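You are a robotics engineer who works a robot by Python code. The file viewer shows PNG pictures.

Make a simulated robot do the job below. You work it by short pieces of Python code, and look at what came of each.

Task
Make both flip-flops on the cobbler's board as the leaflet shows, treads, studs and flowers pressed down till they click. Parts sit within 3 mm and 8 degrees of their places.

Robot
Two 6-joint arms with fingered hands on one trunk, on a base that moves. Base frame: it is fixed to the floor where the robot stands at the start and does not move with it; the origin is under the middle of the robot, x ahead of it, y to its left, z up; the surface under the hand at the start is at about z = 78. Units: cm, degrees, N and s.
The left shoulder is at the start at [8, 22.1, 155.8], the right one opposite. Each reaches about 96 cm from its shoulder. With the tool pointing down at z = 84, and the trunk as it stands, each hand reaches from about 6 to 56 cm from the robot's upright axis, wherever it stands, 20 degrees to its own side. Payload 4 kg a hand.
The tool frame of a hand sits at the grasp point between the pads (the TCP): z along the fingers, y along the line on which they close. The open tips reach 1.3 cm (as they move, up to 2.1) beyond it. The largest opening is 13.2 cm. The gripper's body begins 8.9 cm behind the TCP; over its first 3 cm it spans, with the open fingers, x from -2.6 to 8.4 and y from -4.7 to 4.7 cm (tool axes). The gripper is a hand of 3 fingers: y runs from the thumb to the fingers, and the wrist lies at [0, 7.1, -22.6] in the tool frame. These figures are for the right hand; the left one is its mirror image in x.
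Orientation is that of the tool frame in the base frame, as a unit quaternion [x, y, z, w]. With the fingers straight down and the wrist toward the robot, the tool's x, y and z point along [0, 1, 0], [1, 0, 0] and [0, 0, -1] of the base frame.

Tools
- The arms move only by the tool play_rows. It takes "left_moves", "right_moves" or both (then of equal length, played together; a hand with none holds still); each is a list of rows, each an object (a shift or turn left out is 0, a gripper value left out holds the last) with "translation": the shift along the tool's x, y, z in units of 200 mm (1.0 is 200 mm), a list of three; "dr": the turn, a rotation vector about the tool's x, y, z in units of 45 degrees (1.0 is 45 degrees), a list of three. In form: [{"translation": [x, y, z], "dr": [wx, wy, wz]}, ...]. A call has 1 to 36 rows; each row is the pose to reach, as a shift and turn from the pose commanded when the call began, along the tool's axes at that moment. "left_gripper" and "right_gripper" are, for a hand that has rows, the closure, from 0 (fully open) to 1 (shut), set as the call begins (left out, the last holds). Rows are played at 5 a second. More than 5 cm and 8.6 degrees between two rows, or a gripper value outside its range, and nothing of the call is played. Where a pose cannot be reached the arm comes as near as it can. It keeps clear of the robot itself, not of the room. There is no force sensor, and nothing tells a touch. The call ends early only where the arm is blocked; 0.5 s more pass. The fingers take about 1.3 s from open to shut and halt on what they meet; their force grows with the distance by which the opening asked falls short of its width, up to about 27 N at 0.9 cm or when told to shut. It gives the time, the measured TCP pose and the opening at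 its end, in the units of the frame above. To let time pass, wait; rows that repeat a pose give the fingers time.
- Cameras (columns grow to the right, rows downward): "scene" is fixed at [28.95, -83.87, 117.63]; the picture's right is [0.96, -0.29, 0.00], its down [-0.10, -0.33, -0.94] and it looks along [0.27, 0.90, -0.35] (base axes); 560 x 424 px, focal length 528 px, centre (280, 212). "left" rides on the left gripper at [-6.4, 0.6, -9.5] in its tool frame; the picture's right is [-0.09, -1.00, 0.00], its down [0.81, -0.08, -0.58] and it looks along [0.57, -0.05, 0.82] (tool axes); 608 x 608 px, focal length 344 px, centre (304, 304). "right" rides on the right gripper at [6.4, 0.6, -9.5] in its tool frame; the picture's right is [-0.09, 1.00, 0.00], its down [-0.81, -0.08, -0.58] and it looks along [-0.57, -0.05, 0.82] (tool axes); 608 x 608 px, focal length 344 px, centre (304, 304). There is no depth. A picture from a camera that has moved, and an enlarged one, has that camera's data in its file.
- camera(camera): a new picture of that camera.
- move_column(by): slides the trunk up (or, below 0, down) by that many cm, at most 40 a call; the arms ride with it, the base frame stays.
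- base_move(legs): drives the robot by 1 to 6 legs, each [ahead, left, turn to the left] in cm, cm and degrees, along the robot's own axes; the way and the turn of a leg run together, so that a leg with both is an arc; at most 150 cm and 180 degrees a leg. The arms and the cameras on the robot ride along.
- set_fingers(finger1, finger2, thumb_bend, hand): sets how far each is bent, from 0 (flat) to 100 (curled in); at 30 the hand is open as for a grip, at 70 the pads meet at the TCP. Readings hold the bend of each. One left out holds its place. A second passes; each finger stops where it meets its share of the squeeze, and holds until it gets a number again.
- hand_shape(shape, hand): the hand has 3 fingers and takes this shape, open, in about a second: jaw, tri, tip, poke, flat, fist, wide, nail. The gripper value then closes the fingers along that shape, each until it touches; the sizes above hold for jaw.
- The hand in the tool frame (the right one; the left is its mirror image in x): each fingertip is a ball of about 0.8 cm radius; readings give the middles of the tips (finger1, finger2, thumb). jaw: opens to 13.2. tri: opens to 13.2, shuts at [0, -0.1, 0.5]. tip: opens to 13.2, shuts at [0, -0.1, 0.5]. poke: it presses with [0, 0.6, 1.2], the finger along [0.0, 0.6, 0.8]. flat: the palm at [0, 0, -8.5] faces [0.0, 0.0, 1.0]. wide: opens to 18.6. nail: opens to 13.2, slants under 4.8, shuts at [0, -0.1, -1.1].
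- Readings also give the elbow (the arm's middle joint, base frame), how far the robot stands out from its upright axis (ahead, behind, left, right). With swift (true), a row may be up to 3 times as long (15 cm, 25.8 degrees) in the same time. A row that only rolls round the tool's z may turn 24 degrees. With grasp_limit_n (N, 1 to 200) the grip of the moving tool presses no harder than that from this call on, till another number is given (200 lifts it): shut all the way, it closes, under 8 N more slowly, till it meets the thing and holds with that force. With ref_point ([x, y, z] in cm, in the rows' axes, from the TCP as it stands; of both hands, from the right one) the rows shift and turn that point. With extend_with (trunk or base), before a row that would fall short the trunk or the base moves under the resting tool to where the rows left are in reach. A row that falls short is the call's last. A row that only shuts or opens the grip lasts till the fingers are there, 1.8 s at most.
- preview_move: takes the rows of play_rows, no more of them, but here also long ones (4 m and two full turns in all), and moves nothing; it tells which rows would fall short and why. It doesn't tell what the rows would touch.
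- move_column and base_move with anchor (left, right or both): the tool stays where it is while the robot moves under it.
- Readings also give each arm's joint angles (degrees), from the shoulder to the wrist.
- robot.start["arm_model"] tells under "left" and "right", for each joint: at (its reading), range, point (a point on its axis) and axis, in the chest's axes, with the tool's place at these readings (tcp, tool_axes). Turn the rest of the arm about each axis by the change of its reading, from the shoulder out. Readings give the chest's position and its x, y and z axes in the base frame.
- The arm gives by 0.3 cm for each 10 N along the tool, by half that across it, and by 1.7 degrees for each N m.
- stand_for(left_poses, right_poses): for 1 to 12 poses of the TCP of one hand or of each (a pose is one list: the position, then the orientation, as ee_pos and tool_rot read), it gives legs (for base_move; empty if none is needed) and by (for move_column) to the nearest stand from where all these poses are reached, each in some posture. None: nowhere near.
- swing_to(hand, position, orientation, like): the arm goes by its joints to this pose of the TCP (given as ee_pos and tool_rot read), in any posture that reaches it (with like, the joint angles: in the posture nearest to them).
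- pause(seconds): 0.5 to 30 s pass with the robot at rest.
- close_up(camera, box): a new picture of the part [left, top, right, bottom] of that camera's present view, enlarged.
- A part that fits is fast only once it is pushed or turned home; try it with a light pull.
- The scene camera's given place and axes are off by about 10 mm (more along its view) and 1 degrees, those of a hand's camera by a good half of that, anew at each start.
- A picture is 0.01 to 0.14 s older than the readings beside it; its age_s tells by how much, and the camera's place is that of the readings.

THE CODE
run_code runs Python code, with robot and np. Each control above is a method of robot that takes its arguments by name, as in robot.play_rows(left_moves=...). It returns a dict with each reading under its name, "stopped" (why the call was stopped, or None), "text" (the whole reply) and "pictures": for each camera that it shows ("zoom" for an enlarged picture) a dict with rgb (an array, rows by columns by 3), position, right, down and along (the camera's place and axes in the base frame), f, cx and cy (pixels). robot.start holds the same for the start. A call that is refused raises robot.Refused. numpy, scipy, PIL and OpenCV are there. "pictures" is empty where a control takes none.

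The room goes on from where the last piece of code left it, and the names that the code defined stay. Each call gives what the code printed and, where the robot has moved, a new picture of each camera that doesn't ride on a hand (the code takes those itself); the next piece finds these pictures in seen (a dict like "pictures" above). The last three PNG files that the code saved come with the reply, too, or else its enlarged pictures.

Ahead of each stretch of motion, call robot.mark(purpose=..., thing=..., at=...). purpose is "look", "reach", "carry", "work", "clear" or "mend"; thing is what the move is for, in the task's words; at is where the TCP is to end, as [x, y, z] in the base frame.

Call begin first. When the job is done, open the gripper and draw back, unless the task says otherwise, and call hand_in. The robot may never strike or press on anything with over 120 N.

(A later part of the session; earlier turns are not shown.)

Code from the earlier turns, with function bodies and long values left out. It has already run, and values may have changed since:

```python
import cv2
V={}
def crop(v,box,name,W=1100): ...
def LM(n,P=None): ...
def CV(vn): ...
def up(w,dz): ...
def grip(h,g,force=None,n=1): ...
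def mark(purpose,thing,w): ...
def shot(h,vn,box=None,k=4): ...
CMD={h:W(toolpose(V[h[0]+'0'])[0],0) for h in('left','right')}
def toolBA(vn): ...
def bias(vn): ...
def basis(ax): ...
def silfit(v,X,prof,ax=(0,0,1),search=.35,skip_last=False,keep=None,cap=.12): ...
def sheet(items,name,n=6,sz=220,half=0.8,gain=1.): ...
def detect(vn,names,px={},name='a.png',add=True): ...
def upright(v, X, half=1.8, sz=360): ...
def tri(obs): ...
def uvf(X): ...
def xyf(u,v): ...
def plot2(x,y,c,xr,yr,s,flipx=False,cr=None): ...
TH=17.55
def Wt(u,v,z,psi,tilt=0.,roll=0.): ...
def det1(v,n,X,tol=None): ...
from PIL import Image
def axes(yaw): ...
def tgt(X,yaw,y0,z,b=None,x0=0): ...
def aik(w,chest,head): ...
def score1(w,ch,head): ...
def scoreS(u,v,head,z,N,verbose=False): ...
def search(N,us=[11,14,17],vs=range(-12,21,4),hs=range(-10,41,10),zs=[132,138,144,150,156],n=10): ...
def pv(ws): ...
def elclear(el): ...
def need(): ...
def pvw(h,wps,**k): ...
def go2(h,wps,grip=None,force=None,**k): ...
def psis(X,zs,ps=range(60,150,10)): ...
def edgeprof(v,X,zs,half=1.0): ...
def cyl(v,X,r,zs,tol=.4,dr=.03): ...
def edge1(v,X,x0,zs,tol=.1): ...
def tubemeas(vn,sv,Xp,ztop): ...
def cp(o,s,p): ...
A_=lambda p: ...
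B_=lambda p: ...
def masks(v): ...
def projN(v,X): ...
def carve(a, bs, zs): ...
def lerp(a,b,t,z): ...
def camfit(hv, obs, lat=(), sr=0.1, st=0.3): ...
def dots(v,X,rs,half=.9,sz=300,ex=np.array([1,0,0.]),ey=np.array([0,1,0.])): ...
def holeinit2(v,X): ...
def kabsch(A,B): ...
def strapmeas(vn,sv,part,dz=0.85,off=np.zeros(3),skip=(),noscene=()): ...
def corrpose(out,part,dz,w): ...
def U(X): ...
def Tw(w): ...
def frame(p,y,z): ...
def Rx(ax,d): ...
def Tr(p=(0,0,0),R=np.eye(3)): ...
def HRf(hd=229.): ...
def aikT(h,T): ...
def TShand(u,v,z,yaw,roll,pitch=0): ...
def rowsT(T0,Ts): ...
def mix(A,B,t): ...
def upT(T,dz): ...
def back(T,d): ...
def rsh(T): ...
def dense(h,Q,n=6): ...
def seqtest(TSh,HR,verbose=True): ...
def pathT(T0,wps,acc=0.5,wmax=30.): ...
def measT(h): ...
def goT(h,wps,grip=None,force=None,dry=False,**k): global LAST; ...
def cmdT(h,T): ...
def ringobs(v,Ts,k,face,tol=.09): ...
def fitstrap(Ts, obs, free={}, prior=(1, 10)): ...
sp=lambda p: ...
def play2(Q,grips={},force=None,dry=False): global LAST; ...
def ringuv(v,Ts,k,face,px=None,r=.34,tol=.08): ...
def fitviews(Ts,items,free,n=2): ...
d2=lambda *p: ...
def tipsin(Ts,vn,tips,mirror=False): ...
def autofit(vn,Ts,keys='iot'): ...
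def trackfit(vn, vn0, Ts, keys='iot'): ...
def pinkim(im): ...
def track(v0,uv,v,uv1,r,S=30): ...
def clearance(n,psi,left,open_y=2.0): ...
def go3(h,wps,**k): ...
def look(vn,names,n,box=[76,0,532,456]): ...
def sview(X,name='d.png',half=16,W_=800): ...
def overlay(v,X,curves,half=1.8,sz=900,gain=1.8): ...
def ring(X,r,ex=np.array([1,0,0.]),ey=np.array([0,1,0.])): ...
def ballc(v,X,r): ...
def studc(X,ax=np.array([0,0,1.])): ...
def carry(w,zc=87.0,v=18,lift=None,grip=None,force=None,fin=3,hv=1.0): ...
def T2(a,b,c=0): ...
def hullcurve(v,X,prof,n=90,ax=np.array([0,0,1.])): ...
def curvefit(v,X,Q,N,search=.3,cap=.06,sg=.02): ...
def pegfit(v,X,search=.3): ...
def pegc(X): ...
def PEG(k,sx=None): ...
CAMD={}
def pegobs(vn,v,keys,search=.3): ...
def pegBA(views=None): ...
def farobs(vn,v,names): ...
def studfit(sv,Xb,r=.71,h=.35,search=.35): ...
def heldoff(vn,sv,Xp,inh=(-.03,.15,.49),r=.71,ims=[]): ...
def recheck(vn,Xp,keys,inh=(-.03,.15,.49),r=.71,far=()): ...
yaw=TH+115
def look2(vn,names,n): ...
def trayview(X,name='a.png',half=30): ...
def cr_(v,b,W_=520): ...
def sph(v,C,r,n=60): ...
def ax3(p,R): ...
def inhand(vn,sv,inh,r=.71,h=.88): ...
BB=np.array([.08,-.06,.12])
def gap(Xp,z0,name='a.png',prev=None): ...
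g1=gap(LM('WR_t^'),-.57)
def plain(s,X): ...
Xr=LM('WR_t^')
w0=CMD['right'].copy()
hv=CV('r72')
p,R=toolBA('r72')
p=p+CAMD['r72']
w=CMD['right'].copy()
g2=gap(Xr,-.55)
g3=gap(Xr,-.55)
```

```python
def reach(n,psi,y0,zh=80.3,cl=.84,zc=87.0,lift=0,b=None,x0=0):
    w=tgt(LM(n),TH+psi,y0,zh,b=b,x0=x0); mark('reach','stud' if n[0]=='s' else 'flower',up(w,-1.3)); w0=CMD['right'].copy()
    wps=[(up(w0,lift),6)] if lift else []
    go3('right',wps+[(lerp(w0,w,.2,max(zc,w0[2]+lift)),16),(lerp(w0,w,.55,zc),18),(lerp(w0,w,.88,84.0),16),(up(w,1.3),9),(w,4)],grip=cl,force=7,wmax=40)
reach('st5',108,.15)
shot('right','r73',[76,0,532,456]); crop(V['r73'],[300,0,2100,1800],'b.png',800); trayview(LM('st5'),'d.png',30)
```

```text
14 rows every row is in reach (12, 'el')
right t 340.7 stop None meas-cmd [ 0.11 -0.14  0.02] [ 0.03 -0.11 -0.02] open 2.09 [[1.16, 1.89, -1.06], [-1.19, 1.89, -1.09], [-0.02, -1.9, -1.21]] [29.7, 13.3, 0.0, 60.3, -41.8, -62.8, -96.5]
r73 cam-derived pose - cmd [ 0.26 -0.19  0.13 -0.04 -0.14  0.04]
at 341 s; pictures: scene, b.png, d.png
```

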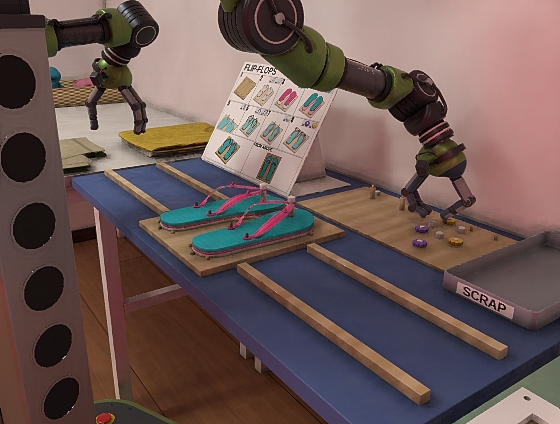

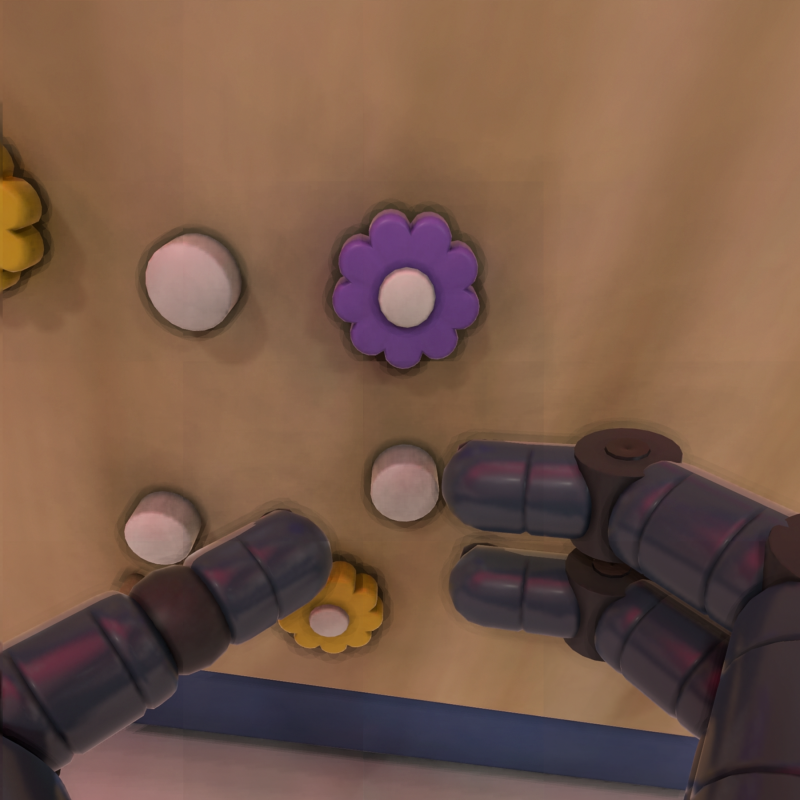

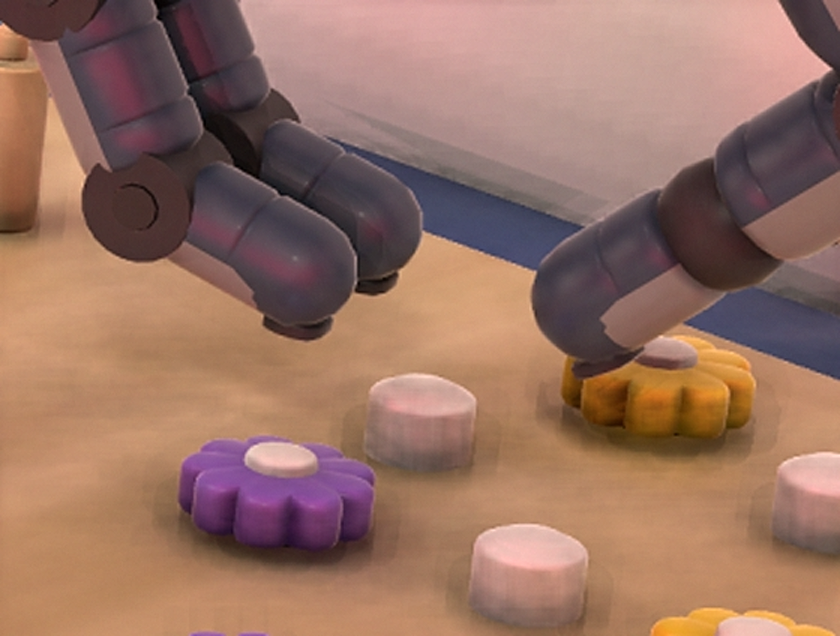

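```python
look2('r73',['st5','fp2','st2','st4'],'st5')
```

```text
st5 [ 0.01 -0.03 -0.01] q 0.482; fp2 [-0.01 -0.05 -0.03] q 0.663; st2 [ 0.01 -0.07 -0.02] q 0.510; st4 [ 0.03 -0.05  0.  ] q 0.453; 
bias [ 0.29 -0.14  0.06 -0.1  -0.1   0.01] TCP z 80.24 st5 in tool [-0.01  0.31  0.69]
at 341 s; pictures: a.png
```

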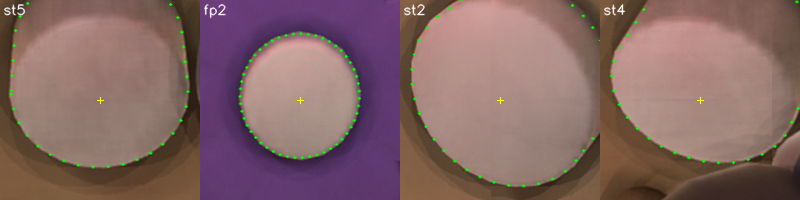

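```python
def pinch(n,vn,y0=.14,z=79.02,b=None,force=7,x0=0):
    b0=bias(vn)[:3]; b=np.r_[.4*b0[:2]+.6*np.array([.21,-.02]),.3*b0[2]+.7*.15] if b is None else b
    w=tgt(LM(n),CMD['right'][3],y0,z,b=b,x0=x0); go3('right',[(w,3)]); grip('right',1.0,force,2)
pinch('st5','r73'); trayview(LM('st5'),'d.png',20); shot('right','r74',[76,0,532,456]); crop(V['r74'],[850,750,1650,1450],'b.png',700); look2('r74',['fp2','st2'],'st5')
```

```text
5 rows every row is in reach (21, 'st')
right t 342.2 stop None meas-cmd [ 0.25 -0.28  0.01] [ 0.03 -0.11 -0.02] open 2.09 [[1.16, 1.89, -1.06], [-1.19, 1.89, -1.09], [-0.02, -1.9, -1.21]] [29.6, 14.4, 0.0, 56.4, -42.8, -60.8, -94.3]
right t 344.3 stop None meas [ 84.49  -1.74  79.06 125.53  -0.11   0.03] -cmd [ 0.12 -0.07  0.16 -0.02 -0.11  0.03] open 0.0 tips [[1.2, 0.79, -1.03], [-1.19, 0.77, -0.97], [0.02, -0.74, -1.18]] q [29.4, 14.2, 0.0, 56.8, -42.7, -61.1, -94.3] chest z 151.79
r74 cam-derived pose - cmd [ 0.29 -0.08  0.25 -0.03 -0.2   0.07]
fp2 [ 0.08 -0.04  0.03] q 0.668; st2 [ 0.1  -0.07  0.04] q 0.496; 
bias [ 0.24 -0.04  0.12 -0.18 -0.18 -0.02] TCP z 79.02 st5 in tool [ 0.02  0.12 -0.53]
at 344 s; pictures: scene, d.png, b.png, a.png
```

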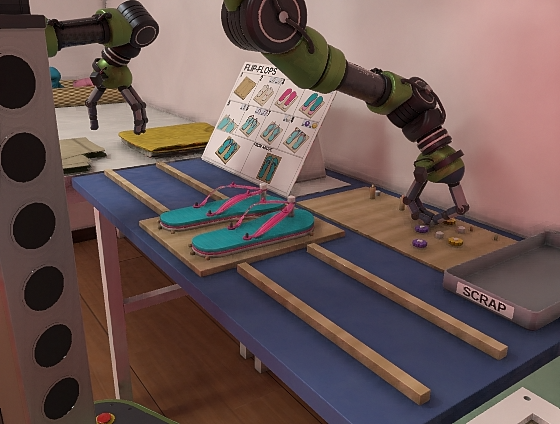

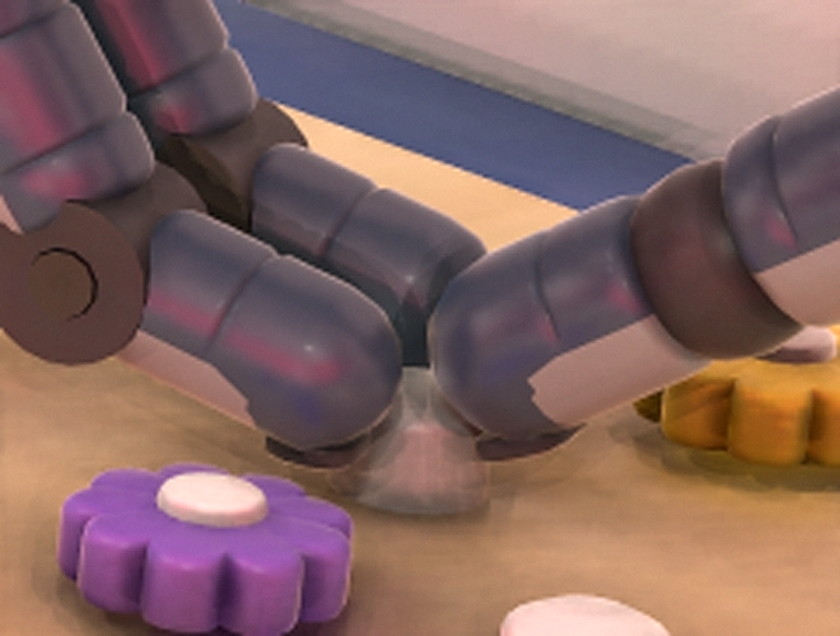

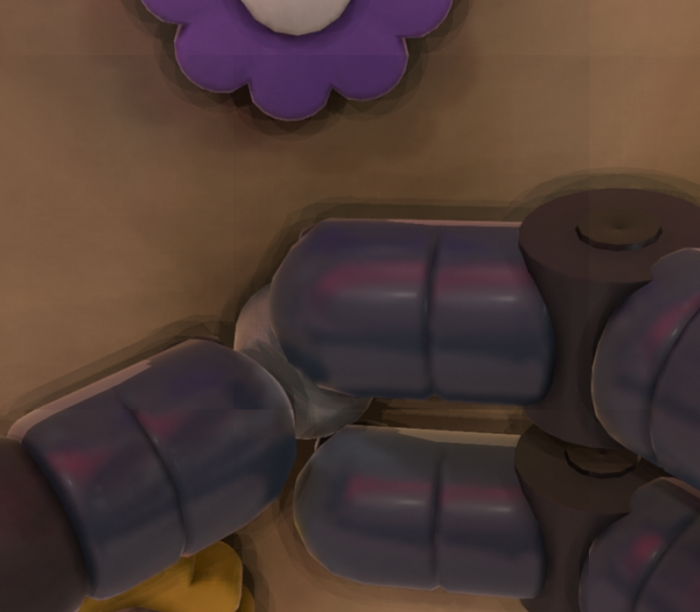

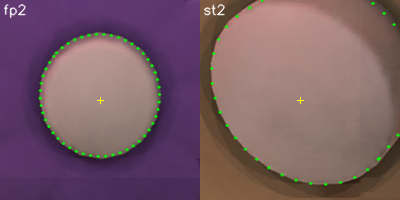

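```python
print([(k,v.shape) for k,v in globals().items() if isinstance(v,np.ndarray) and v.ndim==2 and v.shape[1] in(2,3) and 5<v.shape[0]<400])
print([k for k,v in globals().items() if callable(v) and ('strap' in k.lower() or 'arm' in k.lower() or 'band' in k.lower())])
for k in ['Ri','Ro','Li','Lo']: print(k,U(PEG(k)).round(2))
for n in ['WL_o^','WL_i^','WR_i^','WR_o^']:
    print(n,[(ps,aikT('right',Tw(tgt(LM(n),TH+ps,.15,82.0)))[:2]) for ps in (100,110,120,130,140)])
r=robot.close_up(camera='scene',box=[170,175,310,281]); Image.fromarray(np.clip(cv2.resize(r['pictures']['zoom']['rgb'],None,fx=2.5,fy=2.5,interpolation=cv2.INTER_CUBIC)*1.4,0,255).astype(np.uint8)).save('a.png')
```

```text
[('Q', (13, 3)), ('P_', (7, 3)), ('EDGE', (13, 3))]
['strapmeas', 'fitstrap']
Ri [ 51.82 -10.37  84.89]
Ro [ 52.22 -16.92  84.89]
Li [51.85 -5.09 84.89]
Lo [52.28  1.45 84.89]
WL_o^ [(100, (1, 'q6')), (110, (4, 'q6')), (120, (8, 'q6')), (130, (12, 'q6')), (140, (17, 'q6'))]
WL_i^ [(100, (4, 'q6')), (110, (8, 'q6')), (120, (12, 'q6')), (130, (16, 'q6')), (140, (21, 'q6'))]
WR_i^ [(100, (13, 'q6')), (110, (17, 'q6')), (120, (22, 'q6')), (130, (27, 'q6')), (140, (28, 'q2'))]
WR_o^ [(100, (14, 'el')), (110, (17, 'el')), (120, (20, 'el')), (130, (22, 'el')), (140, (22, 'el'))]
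at 344 s; pictures: a.png
```

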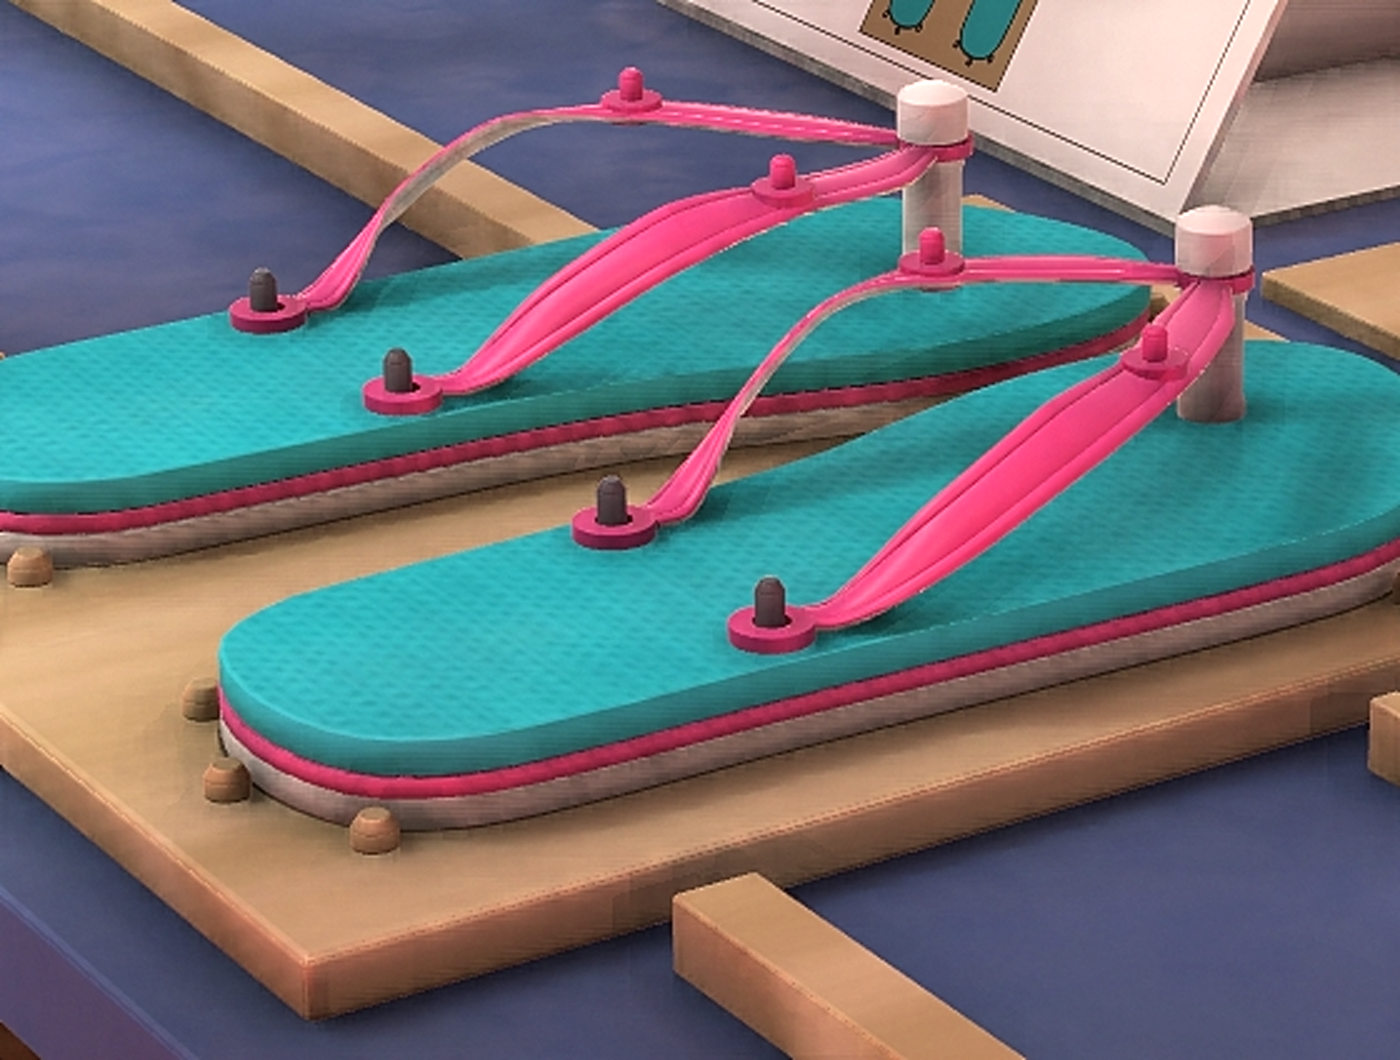

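```python
def carry2(w,zc=87.3,hv=2.0,v=18):
    w0=CMD['right'].copy()
    wps=[(up(w0,.3),.7),(up(w0,1.6),4),(lerp(w0,w,.15,84.0),v*.7),(lerp(w0,w,.5,zc),v),(lerp(w0,w,.9,max(zc,w[2]+hv)),v),(up(w,hv),8),(w,3)]
    return go3('right',wps,wmax=40)
Xp=LM('WL_o^'); inh=(0,.15,.42); wt=tgt(Xp,TH+128,inh[1],Xp[2]+.3+inh[2],b=BB,x0=inh[0]); mark('carry','stud',up(wt,-.85))
carry2(wt)
shot('right','r75'); s=sview(Xp+[0,0,.5],half=20); crop(V['r75'],[0,0,2432,2432],'b.png',900)
```

```text
26 rows every row is in reach (8, 'q6')
right t 350.7 stop None meas-cmd [ 0.14 -0.13  0.1 ] [ 0.05 -0.1  -0.27] open 0.0 [[1.3, 0.45, -1.04], [-1.22, 0.72, -1.08], [-0.01, -0.7, -1.3]] [-51.1, -18.1, 0.0, 97.9, -31.6, -104.8, -53.0]
r75 cam-derived pose - cmd [ 0.14 -0.1   0.06 -0.23 -0.16 -0.  ]
at 351 s; pictures: scene, d.png, b.png
```

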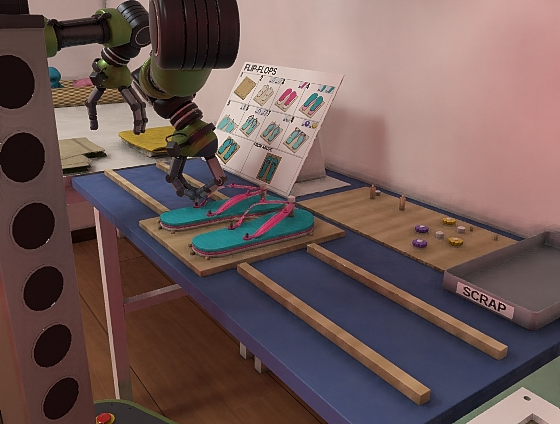

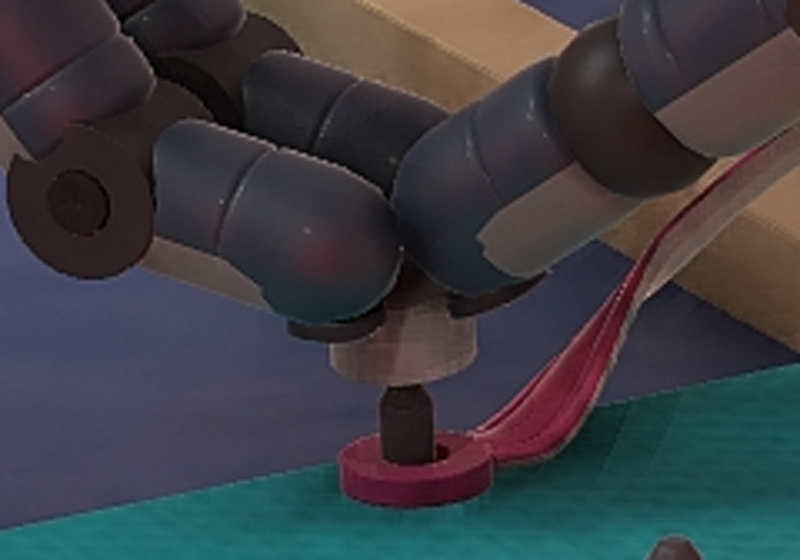

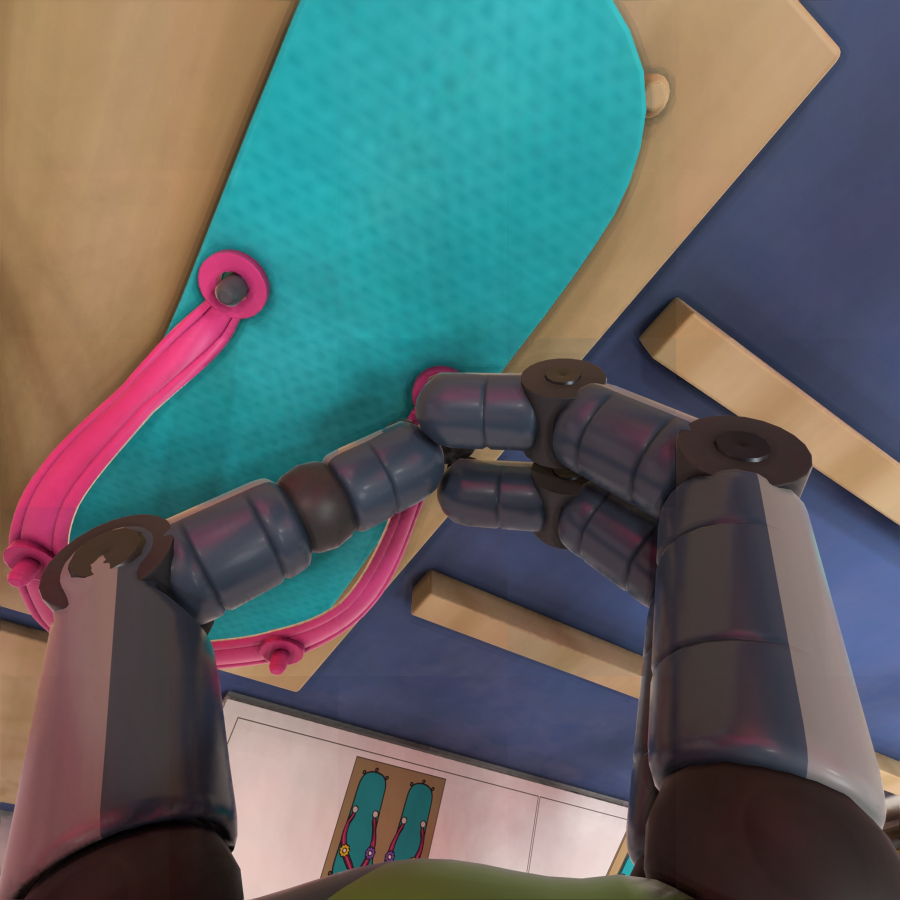

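```python
hv=CV('r75'); ims=pegobs('r75',hv,['Lo']); farobs('r75',hv,['WL_i^']); pegBA()
off,b=heldoff('r75',s,Xp,(-.07,.15,.47),.71,ims); import shutil; shutil.copy('a.png','b.png'); inhand('r75',s,(-.07,.15,.47))
```

```text
Lo q 0.96 [ 0.02 -0.03  0.  ]; WL_i^ [ 0.02 -0.06 -0.02]; SX [ 0.02 -0.07 -0.02  0.31  0.06 -0.02 -0.02 -0.48] bad []

bias [ 0.15 -0.05  0.05] | hand est - pin [0.11 0.07 0.18] | scene q 0.98 combined - pin [-0.01  0.15  0.17] in tool [-0.07  0.3   0.48]
at 351 s; pictures: b.png, a.png
```

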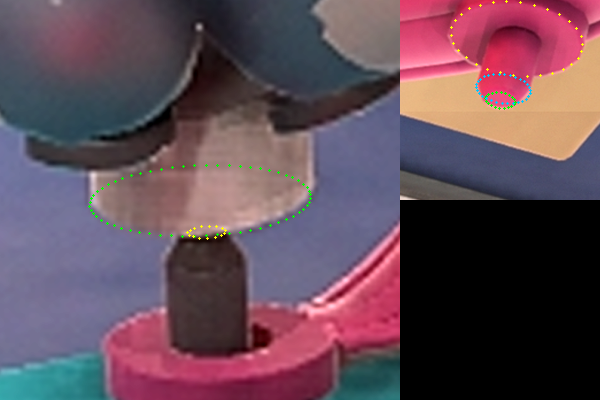

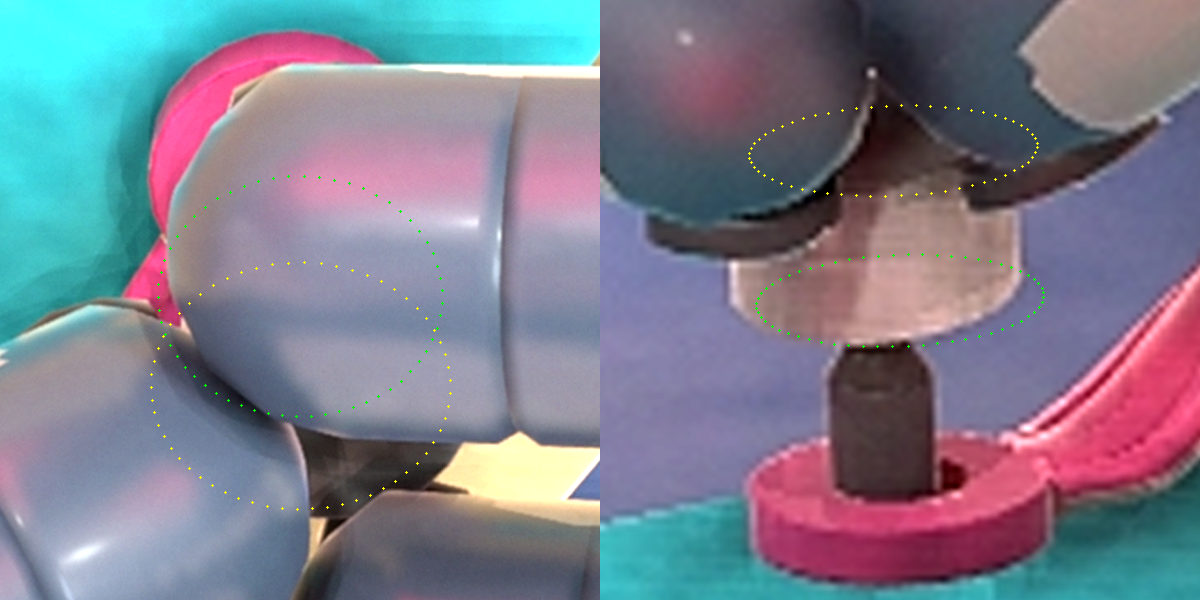

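```python
w=CMD['right'].copy(); w[:3]+=[-.01,-.11,0]
go3('right',[(up(w,-.05),1),(up(w,-.55),1)]); G=[gap(Xp,-.43)]; Image.fromarray(G[0][1]).save('a.png')
```

```text
6 rows every row is in reach (11, 'q6')
right t 352.2 stop None meas-cmd [ 0.14 -0.14  0.07] [ 0.05 -0.1  -0.11] open 0.0 [[1.22, 0.64, -1.19], [-1.22, 0.72, -1.08], [-0.01, -0.7, -1.3]] [-51.1, -18.1, 0.0, 96.9, -31.5, -103.9, -52.5]
at 352 s; pictures: scene, d.png, a.png
```

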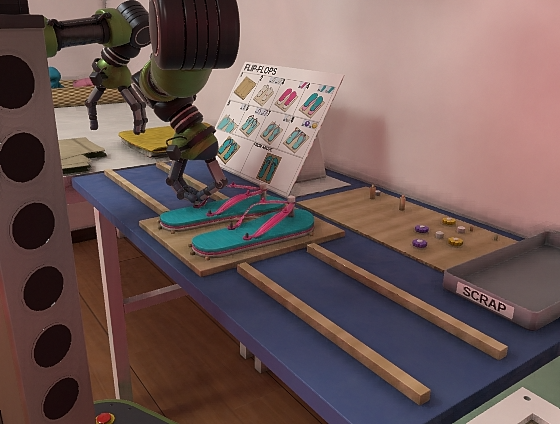

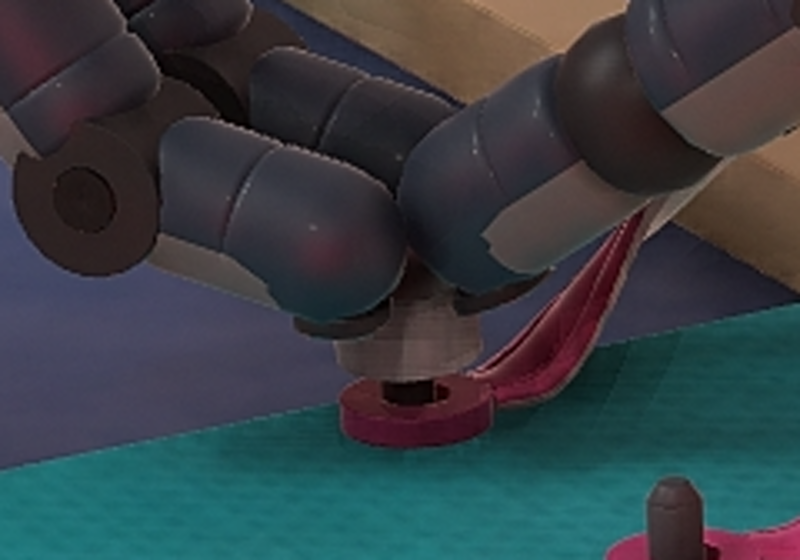

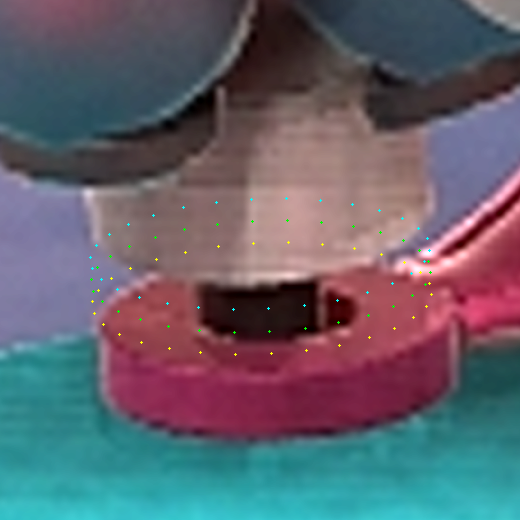

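```python
mark('work','stud',up(CMD['right'],-1.0)); go3('right',[(up(CMD['right'],-1.0),1.2)]); G.append(gap(Xp,-.6)); Image.fromarray(np.hstack([g[1] for g in G])).save('a.png')
```

```text
7 rows every row is in reach (11, 'q6')
right t 353.9 stop None meas-cmd [ 0.21 -0.18  0.5 ] [ 0.01 -0.26 -0.27] open 0.0 [[1.18, 0.51, -1.18], [-1.21, 0.5, -1.14], [0.03, -0.49, -1.4]] [-51.1, -17.8, 0.0, 95.6, -31.4, -103.1, -51.9]
at 354 s; pictures: scene, d.png, a.png
```

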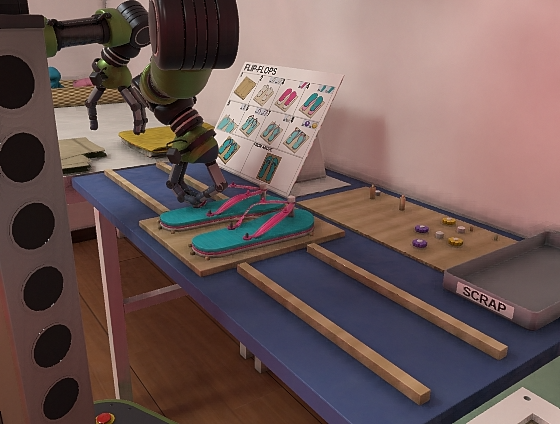

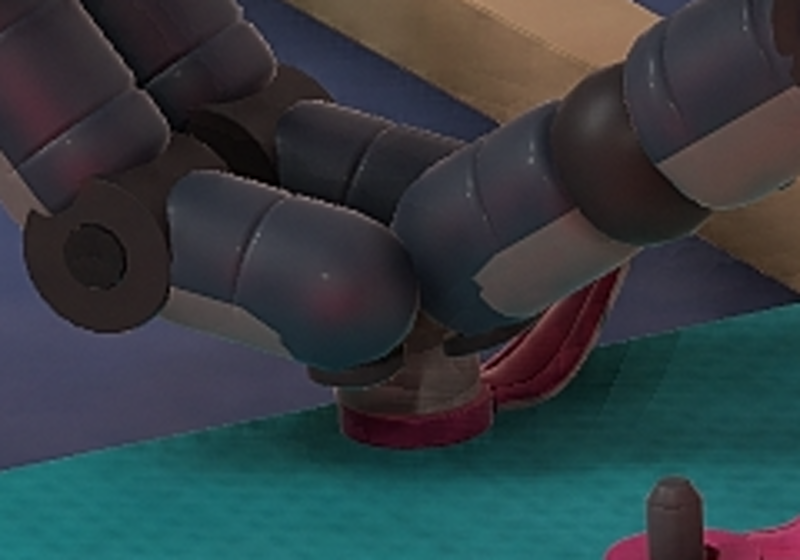

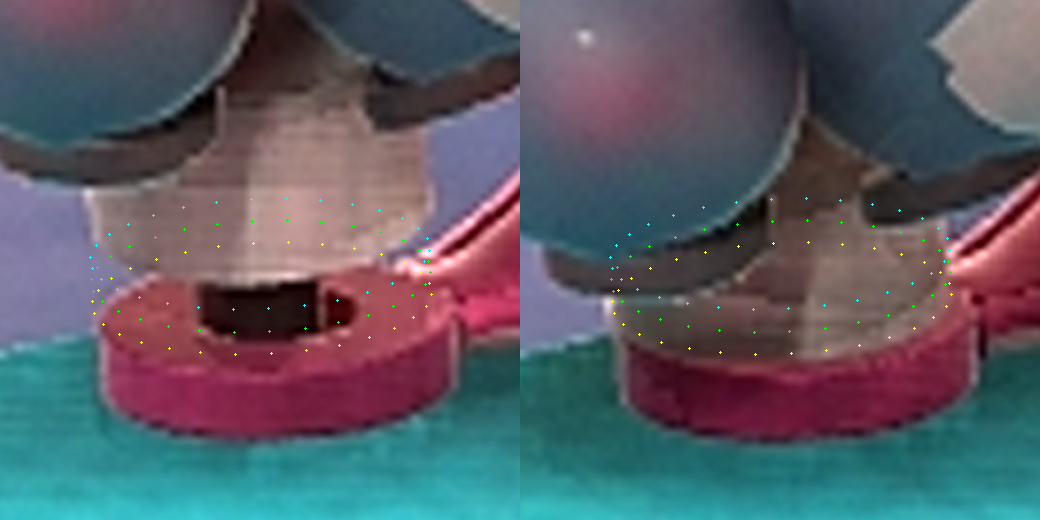

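```python
def release(thing,un=.38,cl=.84,lift=2.0):
    w=CMD['right'].copy(); mark('clear',thing,up(w,lift))
    go3('right',[(up(w,un),1.5)]); grip('right',cl,7); go3('right',[(up(w,lift),5)])
release('stud'); G.append(gap(Xp,-.55)); Image.fromarray(np.hstack([g[1] for g in G[1:]])).save('a.png')
left=['st2','st4','st6','fp1','fp2','fy1','fy2']
for n in ['st4','st2']:
    print(n,[(p,float(round(clearance(n,p,left),2))) for p in range(60,190,10)])
```

```text
4 rows every row is in reach (12, 'q6')
right t 354.8 stop None meas-cmd [ 0.21 -0.18  0.14] [-0.05 -0.15 -0.27] open 0.0 [[1.24, 0.42, -1.22], [-1.21, 0.5, -1.14], [0.03, -0.49, -1.4]] [-51.2, -17.8, 0.0, 95.8, -31.3, -103.3, -51.8]
right t 356.3 stop None meas [ 41.57  14.78  81.47 145.28  -0.05   0.15] -cmd [ 0.05 -0.17  0.05 -0.27 -0.05  0.15] open 2.56 tips [[1.1, 1.85, -1.1], [-1.21, 2.75, -0.87], [0.07, -1.98, -1.17]] q [-51.3, -17.7, 0.0, 95.5, -31.3, -103.1, -51.8] chest z 151.86
5 rows every row is in reach (10, 'q6')
right t 357.8 stop None meas-cmd [ 0.06 -0.13 -0.04] [ 0.05 -0.1  -0.27] open 2.17 [[1.1, 1.85, -1.1], [-1.22, 1.94, -0.98], [0.07, -1.98, -1.17]] [-51.4, -18.6, 0.0, 99.1, -31.6, -105.5, -53.1]
st4 [(60, 0.01), (70, 0.34), (80, 0.02), (90, -0.2), (100, -0.28), (110, -0.2), (120, 0.04), (130, 0.04), (140, -0.36), (150, -0.75), (160, -1.01), (170, -0.71), (180, -0.31)]
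st2 [(60, -0.73), (70, -0.98), (80, -1.29), (90, -1.27), (100, -0.95), (110, -0.49), (120, -0.75), (130, -0.85), (140, -0.76), (150, -0.49), (160, -0.13), (170, 0.17), (180, 0.5)]
at 358 s; pictures: scene, d.png, a.png
```

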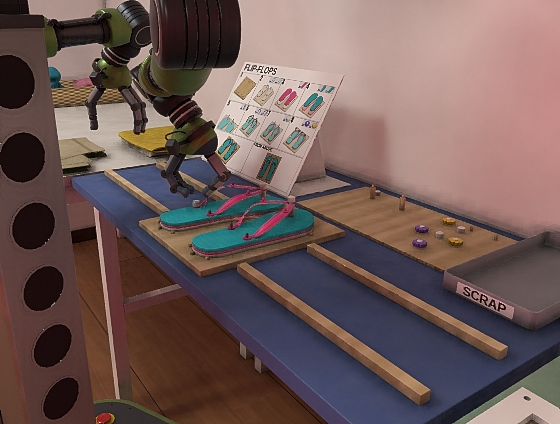

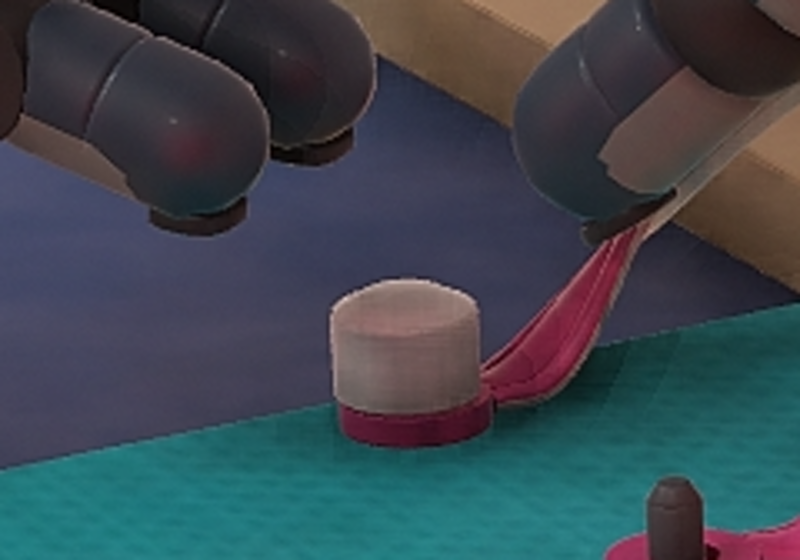

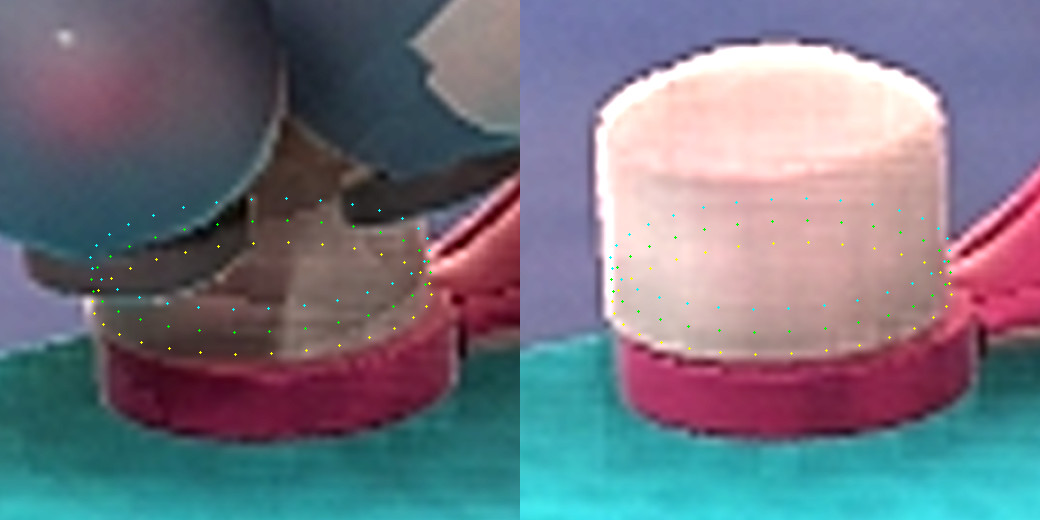

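```python
def segd(P,a,b):
    a=np.array(a,float);b=np.array(b,float); t=np.clip(((P-a)@(b-a))/((b-a)@(b-a)),0,1); return np.linalg.norm(P-(a+t[:,None]*(b-a)),axis=1)
def handd(Pt,yf,yt):
    # Pt in tool frame (z down)
    d=[]
    for sx in(-1.2,1.2):
        zj=-1.45-.25*(yf-.8); d+=[segd(Pt,(sx,yf,-1.0),(sx,yf+2.12,zj))-.83,segd(Pt,(sx-.1,yf+2.12,zj),(sx+.1,yf+2.12,zj))-.9,segd(Pt,(sx,yf+2.12,zj),(sx,yf+3.5,zj-2.8))-.9]
        q=np.abs(Pt-[sx,yf-.15,-.27])-[.48,.42,.09]; d.append(np.linalg.norm(np.maximum(q,0),axis=1)+np.minimum(q.max(1),0))
    d+=[segd(Pt,(0,yt,-1.18),(0,yt-4.5,-4.4))-.87,segd(Pt,(-.1,yt-4.5,-4.4),(.1,yt-4.5,-4.4))-1.15]
    q=np.abs(Pt-[0,yt-.25,-.28])-[.48,.42,.13]; d.append(np.linalg.norm(np.maximum(q,0),axis=1)+np.minimum(q.max(1),0))
    return np.min(d,0)
def obst(m):
    X=LM(m); c=np.r_[X[:2],0]
    if m[0]=='s': return np.vstack([ring(c+[0,0,z],r) for r,z in((.71,79.25),(.71,79.5),(.5,79.57),(.1,79.6))])
    if m[0]=='f': return np.vstack([ring(c+[0,0,z],r) for r,z in((1.28,79.2),(1.28,79.42),(1.1,79.51),(.75,79.53),(.45,79.72))])
    return np.vstack([ring(c+[0,0,z],.25) for z in (79.3,79.7)])
def clear3(n,psi,left,yo=1.9,y0=.14,z=79.02,yc=.8):
    ex,ey=axes(TH+psi); p=np.r_[LM(n)[:2],z]-y0*ey; out=[]
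    obs={m:obst(m) for m in left+['tu1','tu2'] if m!=n}
    for i,(u_,v_) in enumerate([(82.35,-8.42),(82.35,-17.17)]): obs['post%d'%i]=np.vstack([ring(np.r_[np.array(xyf(u_,v_))[:2],zz],.62) for zz in np.arange(79.2,82,.3)])
    for m,P in obs.items():
        Pt=np.c_[(P-p)@ex,(P-p)@ey,p[2]-P[:,2]]
        out.append((min(handd(Pt,y,-y).min() for y in np.linspace(yc,yo,4)),m))
    d,m=min(out); return round(float(d),2),m
for n in ['st4','st2']:
    print(n,[(p,)+clear3(n,p,left) for p in range(60,190,5)])
print('st6',[(p,)+clear3('st6',p,left) for p in range(90,150,5)]); print(U(LM('st6')),U(LM('tu1')),U(LM('tu2')))
```

```text
st4 [(60, 0.07, 'tu2'), (65, 0.15, 'tu2'), (70, 0.25, 'tu2'), (75, 0.18, 'fy2'), (80, 0.09, 'fy2'), (85, 0.05, 'fy2'), (90, 0.04, 'fy2'), (95, 0.03, 'fy2'), (100, 0.04, 'fy2'), (105, 0.08, 'fy2'), (110, 0.13, 'fy2'), (115, 0.21, 'fy2'), (120, 0.31, 'fy2'), (125, 0.29, 'tu2'), (130, 0.13, 'tu2'), (135, -0.02, 'tu2'), (140, -0.15, 'tu2'), (145, -0.26, 'tu2'), (150, -0.34, 'tu2'), (155, -0.37, 'tu2'), (160, -0.37, 'tu2'), (165, -0.37, 'tu2'), (170, -0.33, 'tu2'), (175, -0.24, 'tu2'), (180, -0.12, 'tu2'), (185, 0.02, 'tu2')]
st2 [(60, -0.15, 'fp2'), (65, -0.17, 'fp2'), (70, -0.18, 'fp2'), (75, -0.17, 'fp2'), (80, -0.15, 'fp2'), (85, -0.11, 'fp2'), (90, -0.06, 'fp2'), (95, -0.03, 'fy1'), (100, -0.03, 'fy1'), (105, -0.03, 'fy1'), (110, -0.04, 'fp2'), (115, -0.1, 'fp2'), (120, -0.14, 'fp2'), (125, -0.17, 'fp2'), (130, -0.18, 'fp2'), (135, -0.17, 'fp2'), (140, -0.15, 'fp2'), (145, -0.12, 'fp2'), (150, -0.07, 'fp2'), (155, 0.0, 'fp2'), (160, 0.1, 'fp2'), (165, 0.23, 'fp2'), (170, 0.33, 'fp2'), (175, 0.41, 'fp2'), (180, 0.48, 'fp2'), (185, 0.54, 'fp2')]
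st6 [(90, 0.94, 'post0'), (95, 0.83, 'post0'), (100, 0.71, 'post0'), (105, 0.6, 'post0'), (110, 0.5, 'post0'), (115, 0.41, 'post0'), (120, 0.32, 'post0'), (125, 0.25, 'post0'), (130, 0.19, 'post0'), (135, 0.11, 'post0'), (140, 0.0, 'post0'), (145, -0.12, 'post0')]
[85.044 -7.216 79.552] [ 84.541 -38.061  81.201] [ 84.532 -32.887  81.203]
at 358 s; pictures: none, as the robot has not moved
```

```python
print([(p,clear3('st4',p,left,yo=1.75)) for p in (118,120,122,124)])
w=tgt(LM('st4'),TH+122,.14,80.3); mark('reach','stud',up(w,-1.3)); w0=CMD['right'].copy()
go3('right',[(lerp(w0,w,.02,86.0),10),(lerp(w0,w,.15,87.3),18),(lerp(w0,w,.6,87),18),(lerp(w0,w,.9,84.0),16),(up(w,1.3),9),(w,4)],grip=.865,force=7,wmax=40)
shot('right','r76',[76,0,532,456]); crop(V['r76'],[300,0,2100,1800],'b.png',800); trayview(LM('st4'),'d.png',30)
```

```text
[(118, (0.3, 'fy2')), (120, (0.34, 'fy2')), (122, (0.37, 'tu2')), (124, (0.31, 'tu2'))]
22 rows every row is in reach (9, 'q6')
right t 363.2 stop None meas-cmd [ 0.08 -0.21  0.07] [0.01 0.26 0.14] open 1.8 [[1.23, 1.66, -1.15], [-1.22, 1.65, -1.08], [-0.09, -1.74, -1.16]] [36.8, 16.4, 0.0, 56.0, -37.6, -48.9, -114.7]
r76 cam-derived pose - cmd [ 0.2  -0.03  0.18  0.24 -0.09 -0.14]
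at 363 s; pictures: scene, b.png, d.png
```

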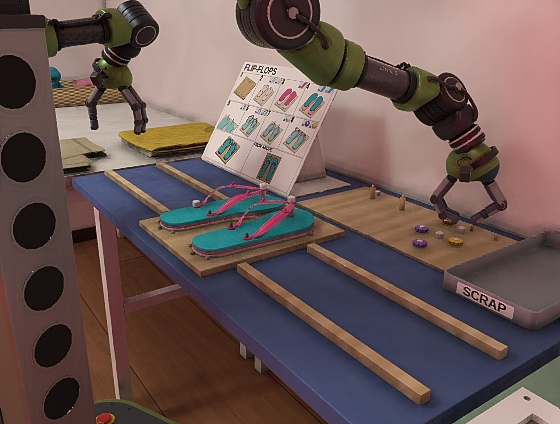

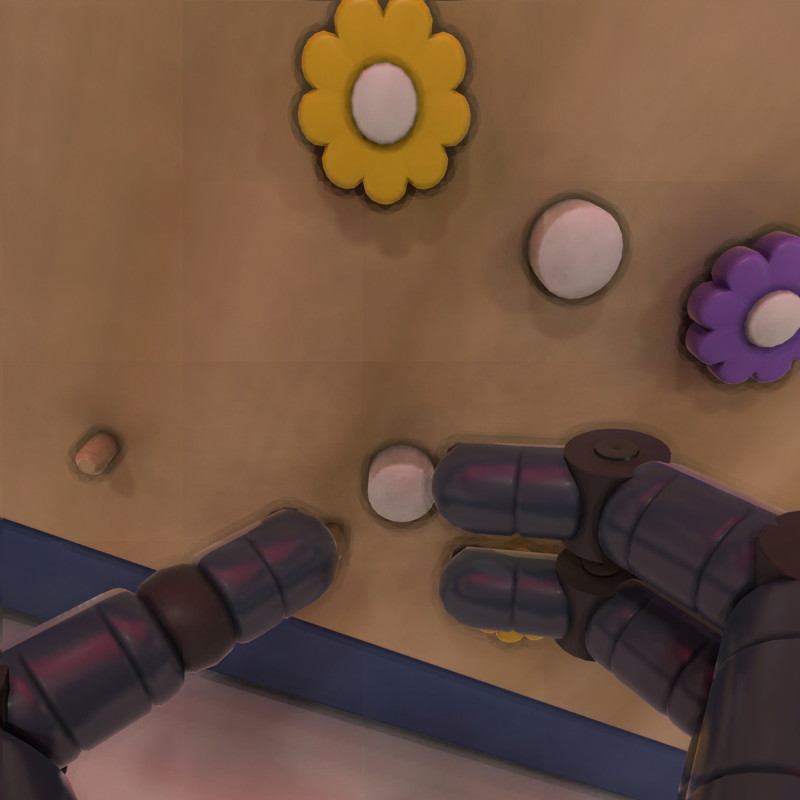

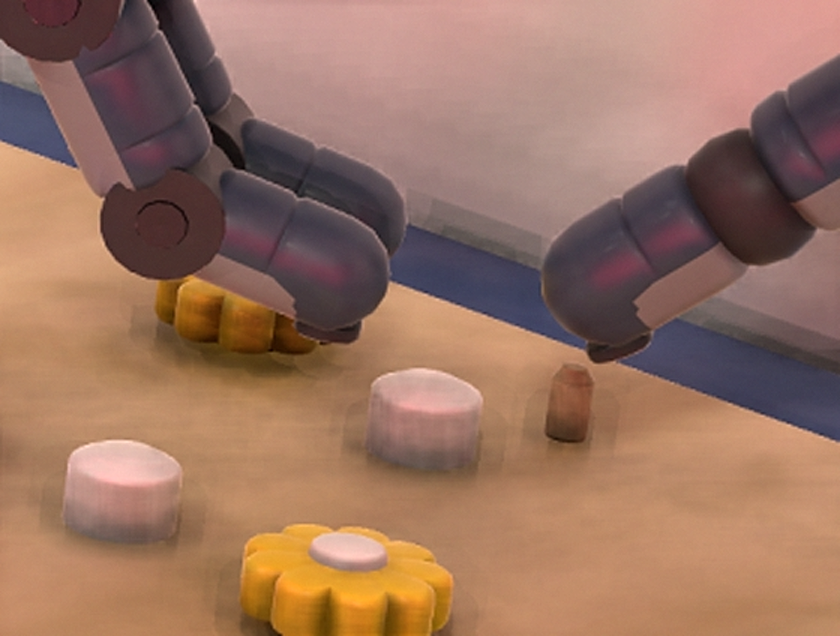

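```python
look2('r76',['fy1','fp2','st2'],'st4'); p,R=toolBA('r76'); hv=CV('r76')
for m in ['tu1','tu2']: print(m,(R.T@(np.r_[LM(m)[:2],79.66]-p)).round(2))
s=sview(LM('st4'),half=25)
Image.fromarray(np.hstack([overlay(hv,LM('st4'),[(obst('st4')[::2],(0,255,0)),(obst('tu2')[::2],(255,255,0)),(obst('tu1')[::2],(255,255,0))],3.5,700,1.8),overlay(s,LM('st4'),[(obst('st4')[::2],(0,255,0)),(obst('tu2')[::2],(255,255,0))],3,700,1.8)])).save('a.png')
```

```text
fy1 [-0.06  0.06  0.  ] q 0.756; fp2 [-0.08  0.12  0.02] q 0.535; st2 [-0.06  0.08  0.01] q 0.519; 
bias [ 0.26 -0.09  0.1   0.22 -0.03  0.02] TCP z 80.28 st4 in tool [-0.04  0.23  0.73]
tu1 [ 1.34 -5.96  0.62]
tu2 [-1.41 -1.58  0.62]
at 363 s; pictures: d.png, a.png
```

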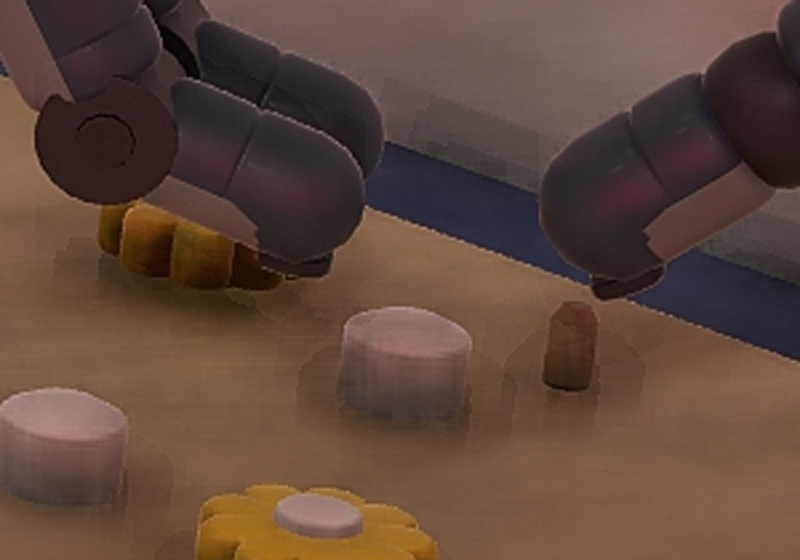

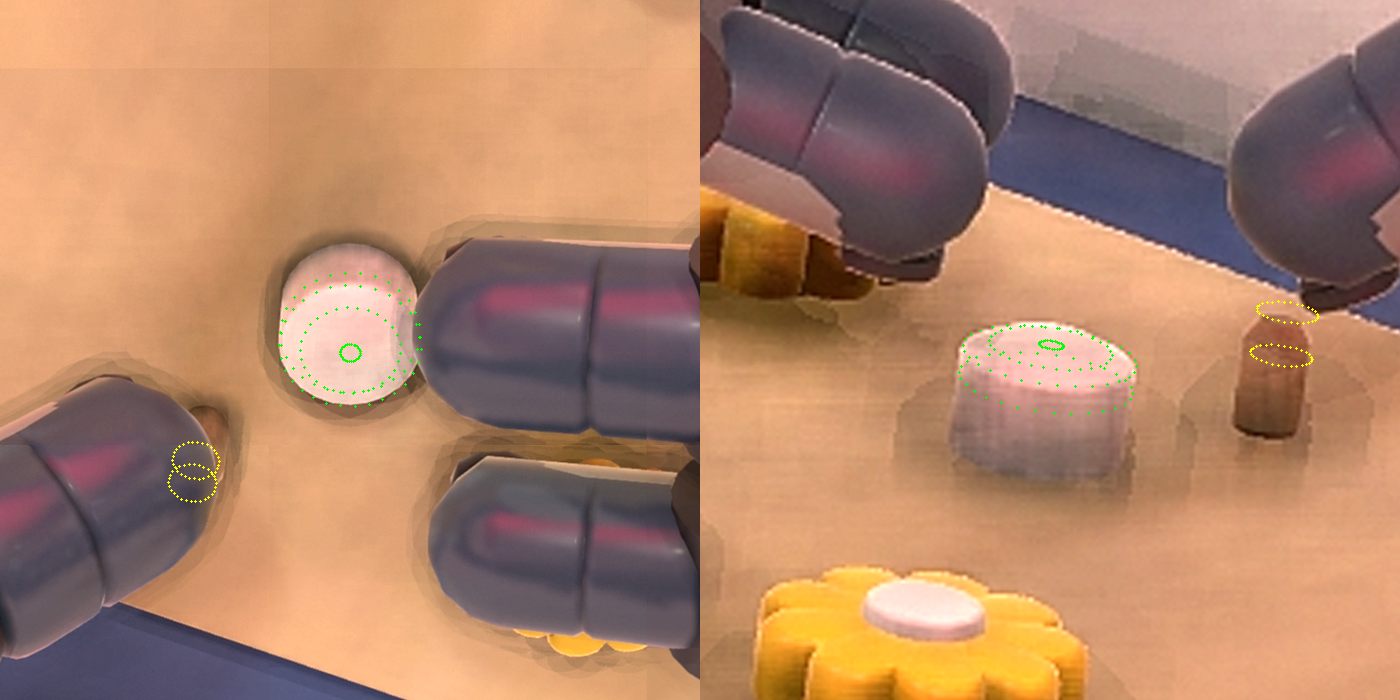

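```python
pinch('st4','r76'); trayview(LM('st4'),'d.png',20); shot('right','r77',[76,0,532,456]); crop(V['r77'],[850,750,1650,1450],'b.png',700); look2('r77',['fy1','st2'],'st4')
```

```text
5 rows every row is in reach (17, 'st')
right t 364.5 stop None meas-cmd [-0.   -0.17  0.24] [0.01 0.26 0.14] open 1.8 [[1.23, 1.66, -1.15], [-1.22, 1.65, -1.08], [-0.09, -1.74, -1.16]] [36.7, 17.4, 0.0, 52.2, -39.2, -46.8, -112.3]
right t 366.4 stop None meas [ 88.13  -5.91  79.14 139.69   0.16  -0.2 ] -cmd [ 0.02 -0.12  0.26  0.14  0.16 -0.2 ] open 0.01 tips [[1.21, 0.53, -1.2], [-1.15, 0.38, -1.24], [0.03, -0.45, -1.43]] q [36.7, 17.5, 0.0, 52.2, -39.2, -46.9, -112.2] chest z 151.67
r77 cam-derived pose - cmd [ 0.23  0.06  0.14  0.24 -0.03 -0.18]
fy1 [0.03 0.07 0.05] q 0.788; st2 [0.05 0.03 0.04] q 0.596; 
bias [ 0.19 -0.    0.19  0.28 -0.01 -0.18] TCP z 79.07 st4 in tool [ 0.01  0.08 -0.48]
at 366 s; pictures: scene, d.png, b.png, a.png
```

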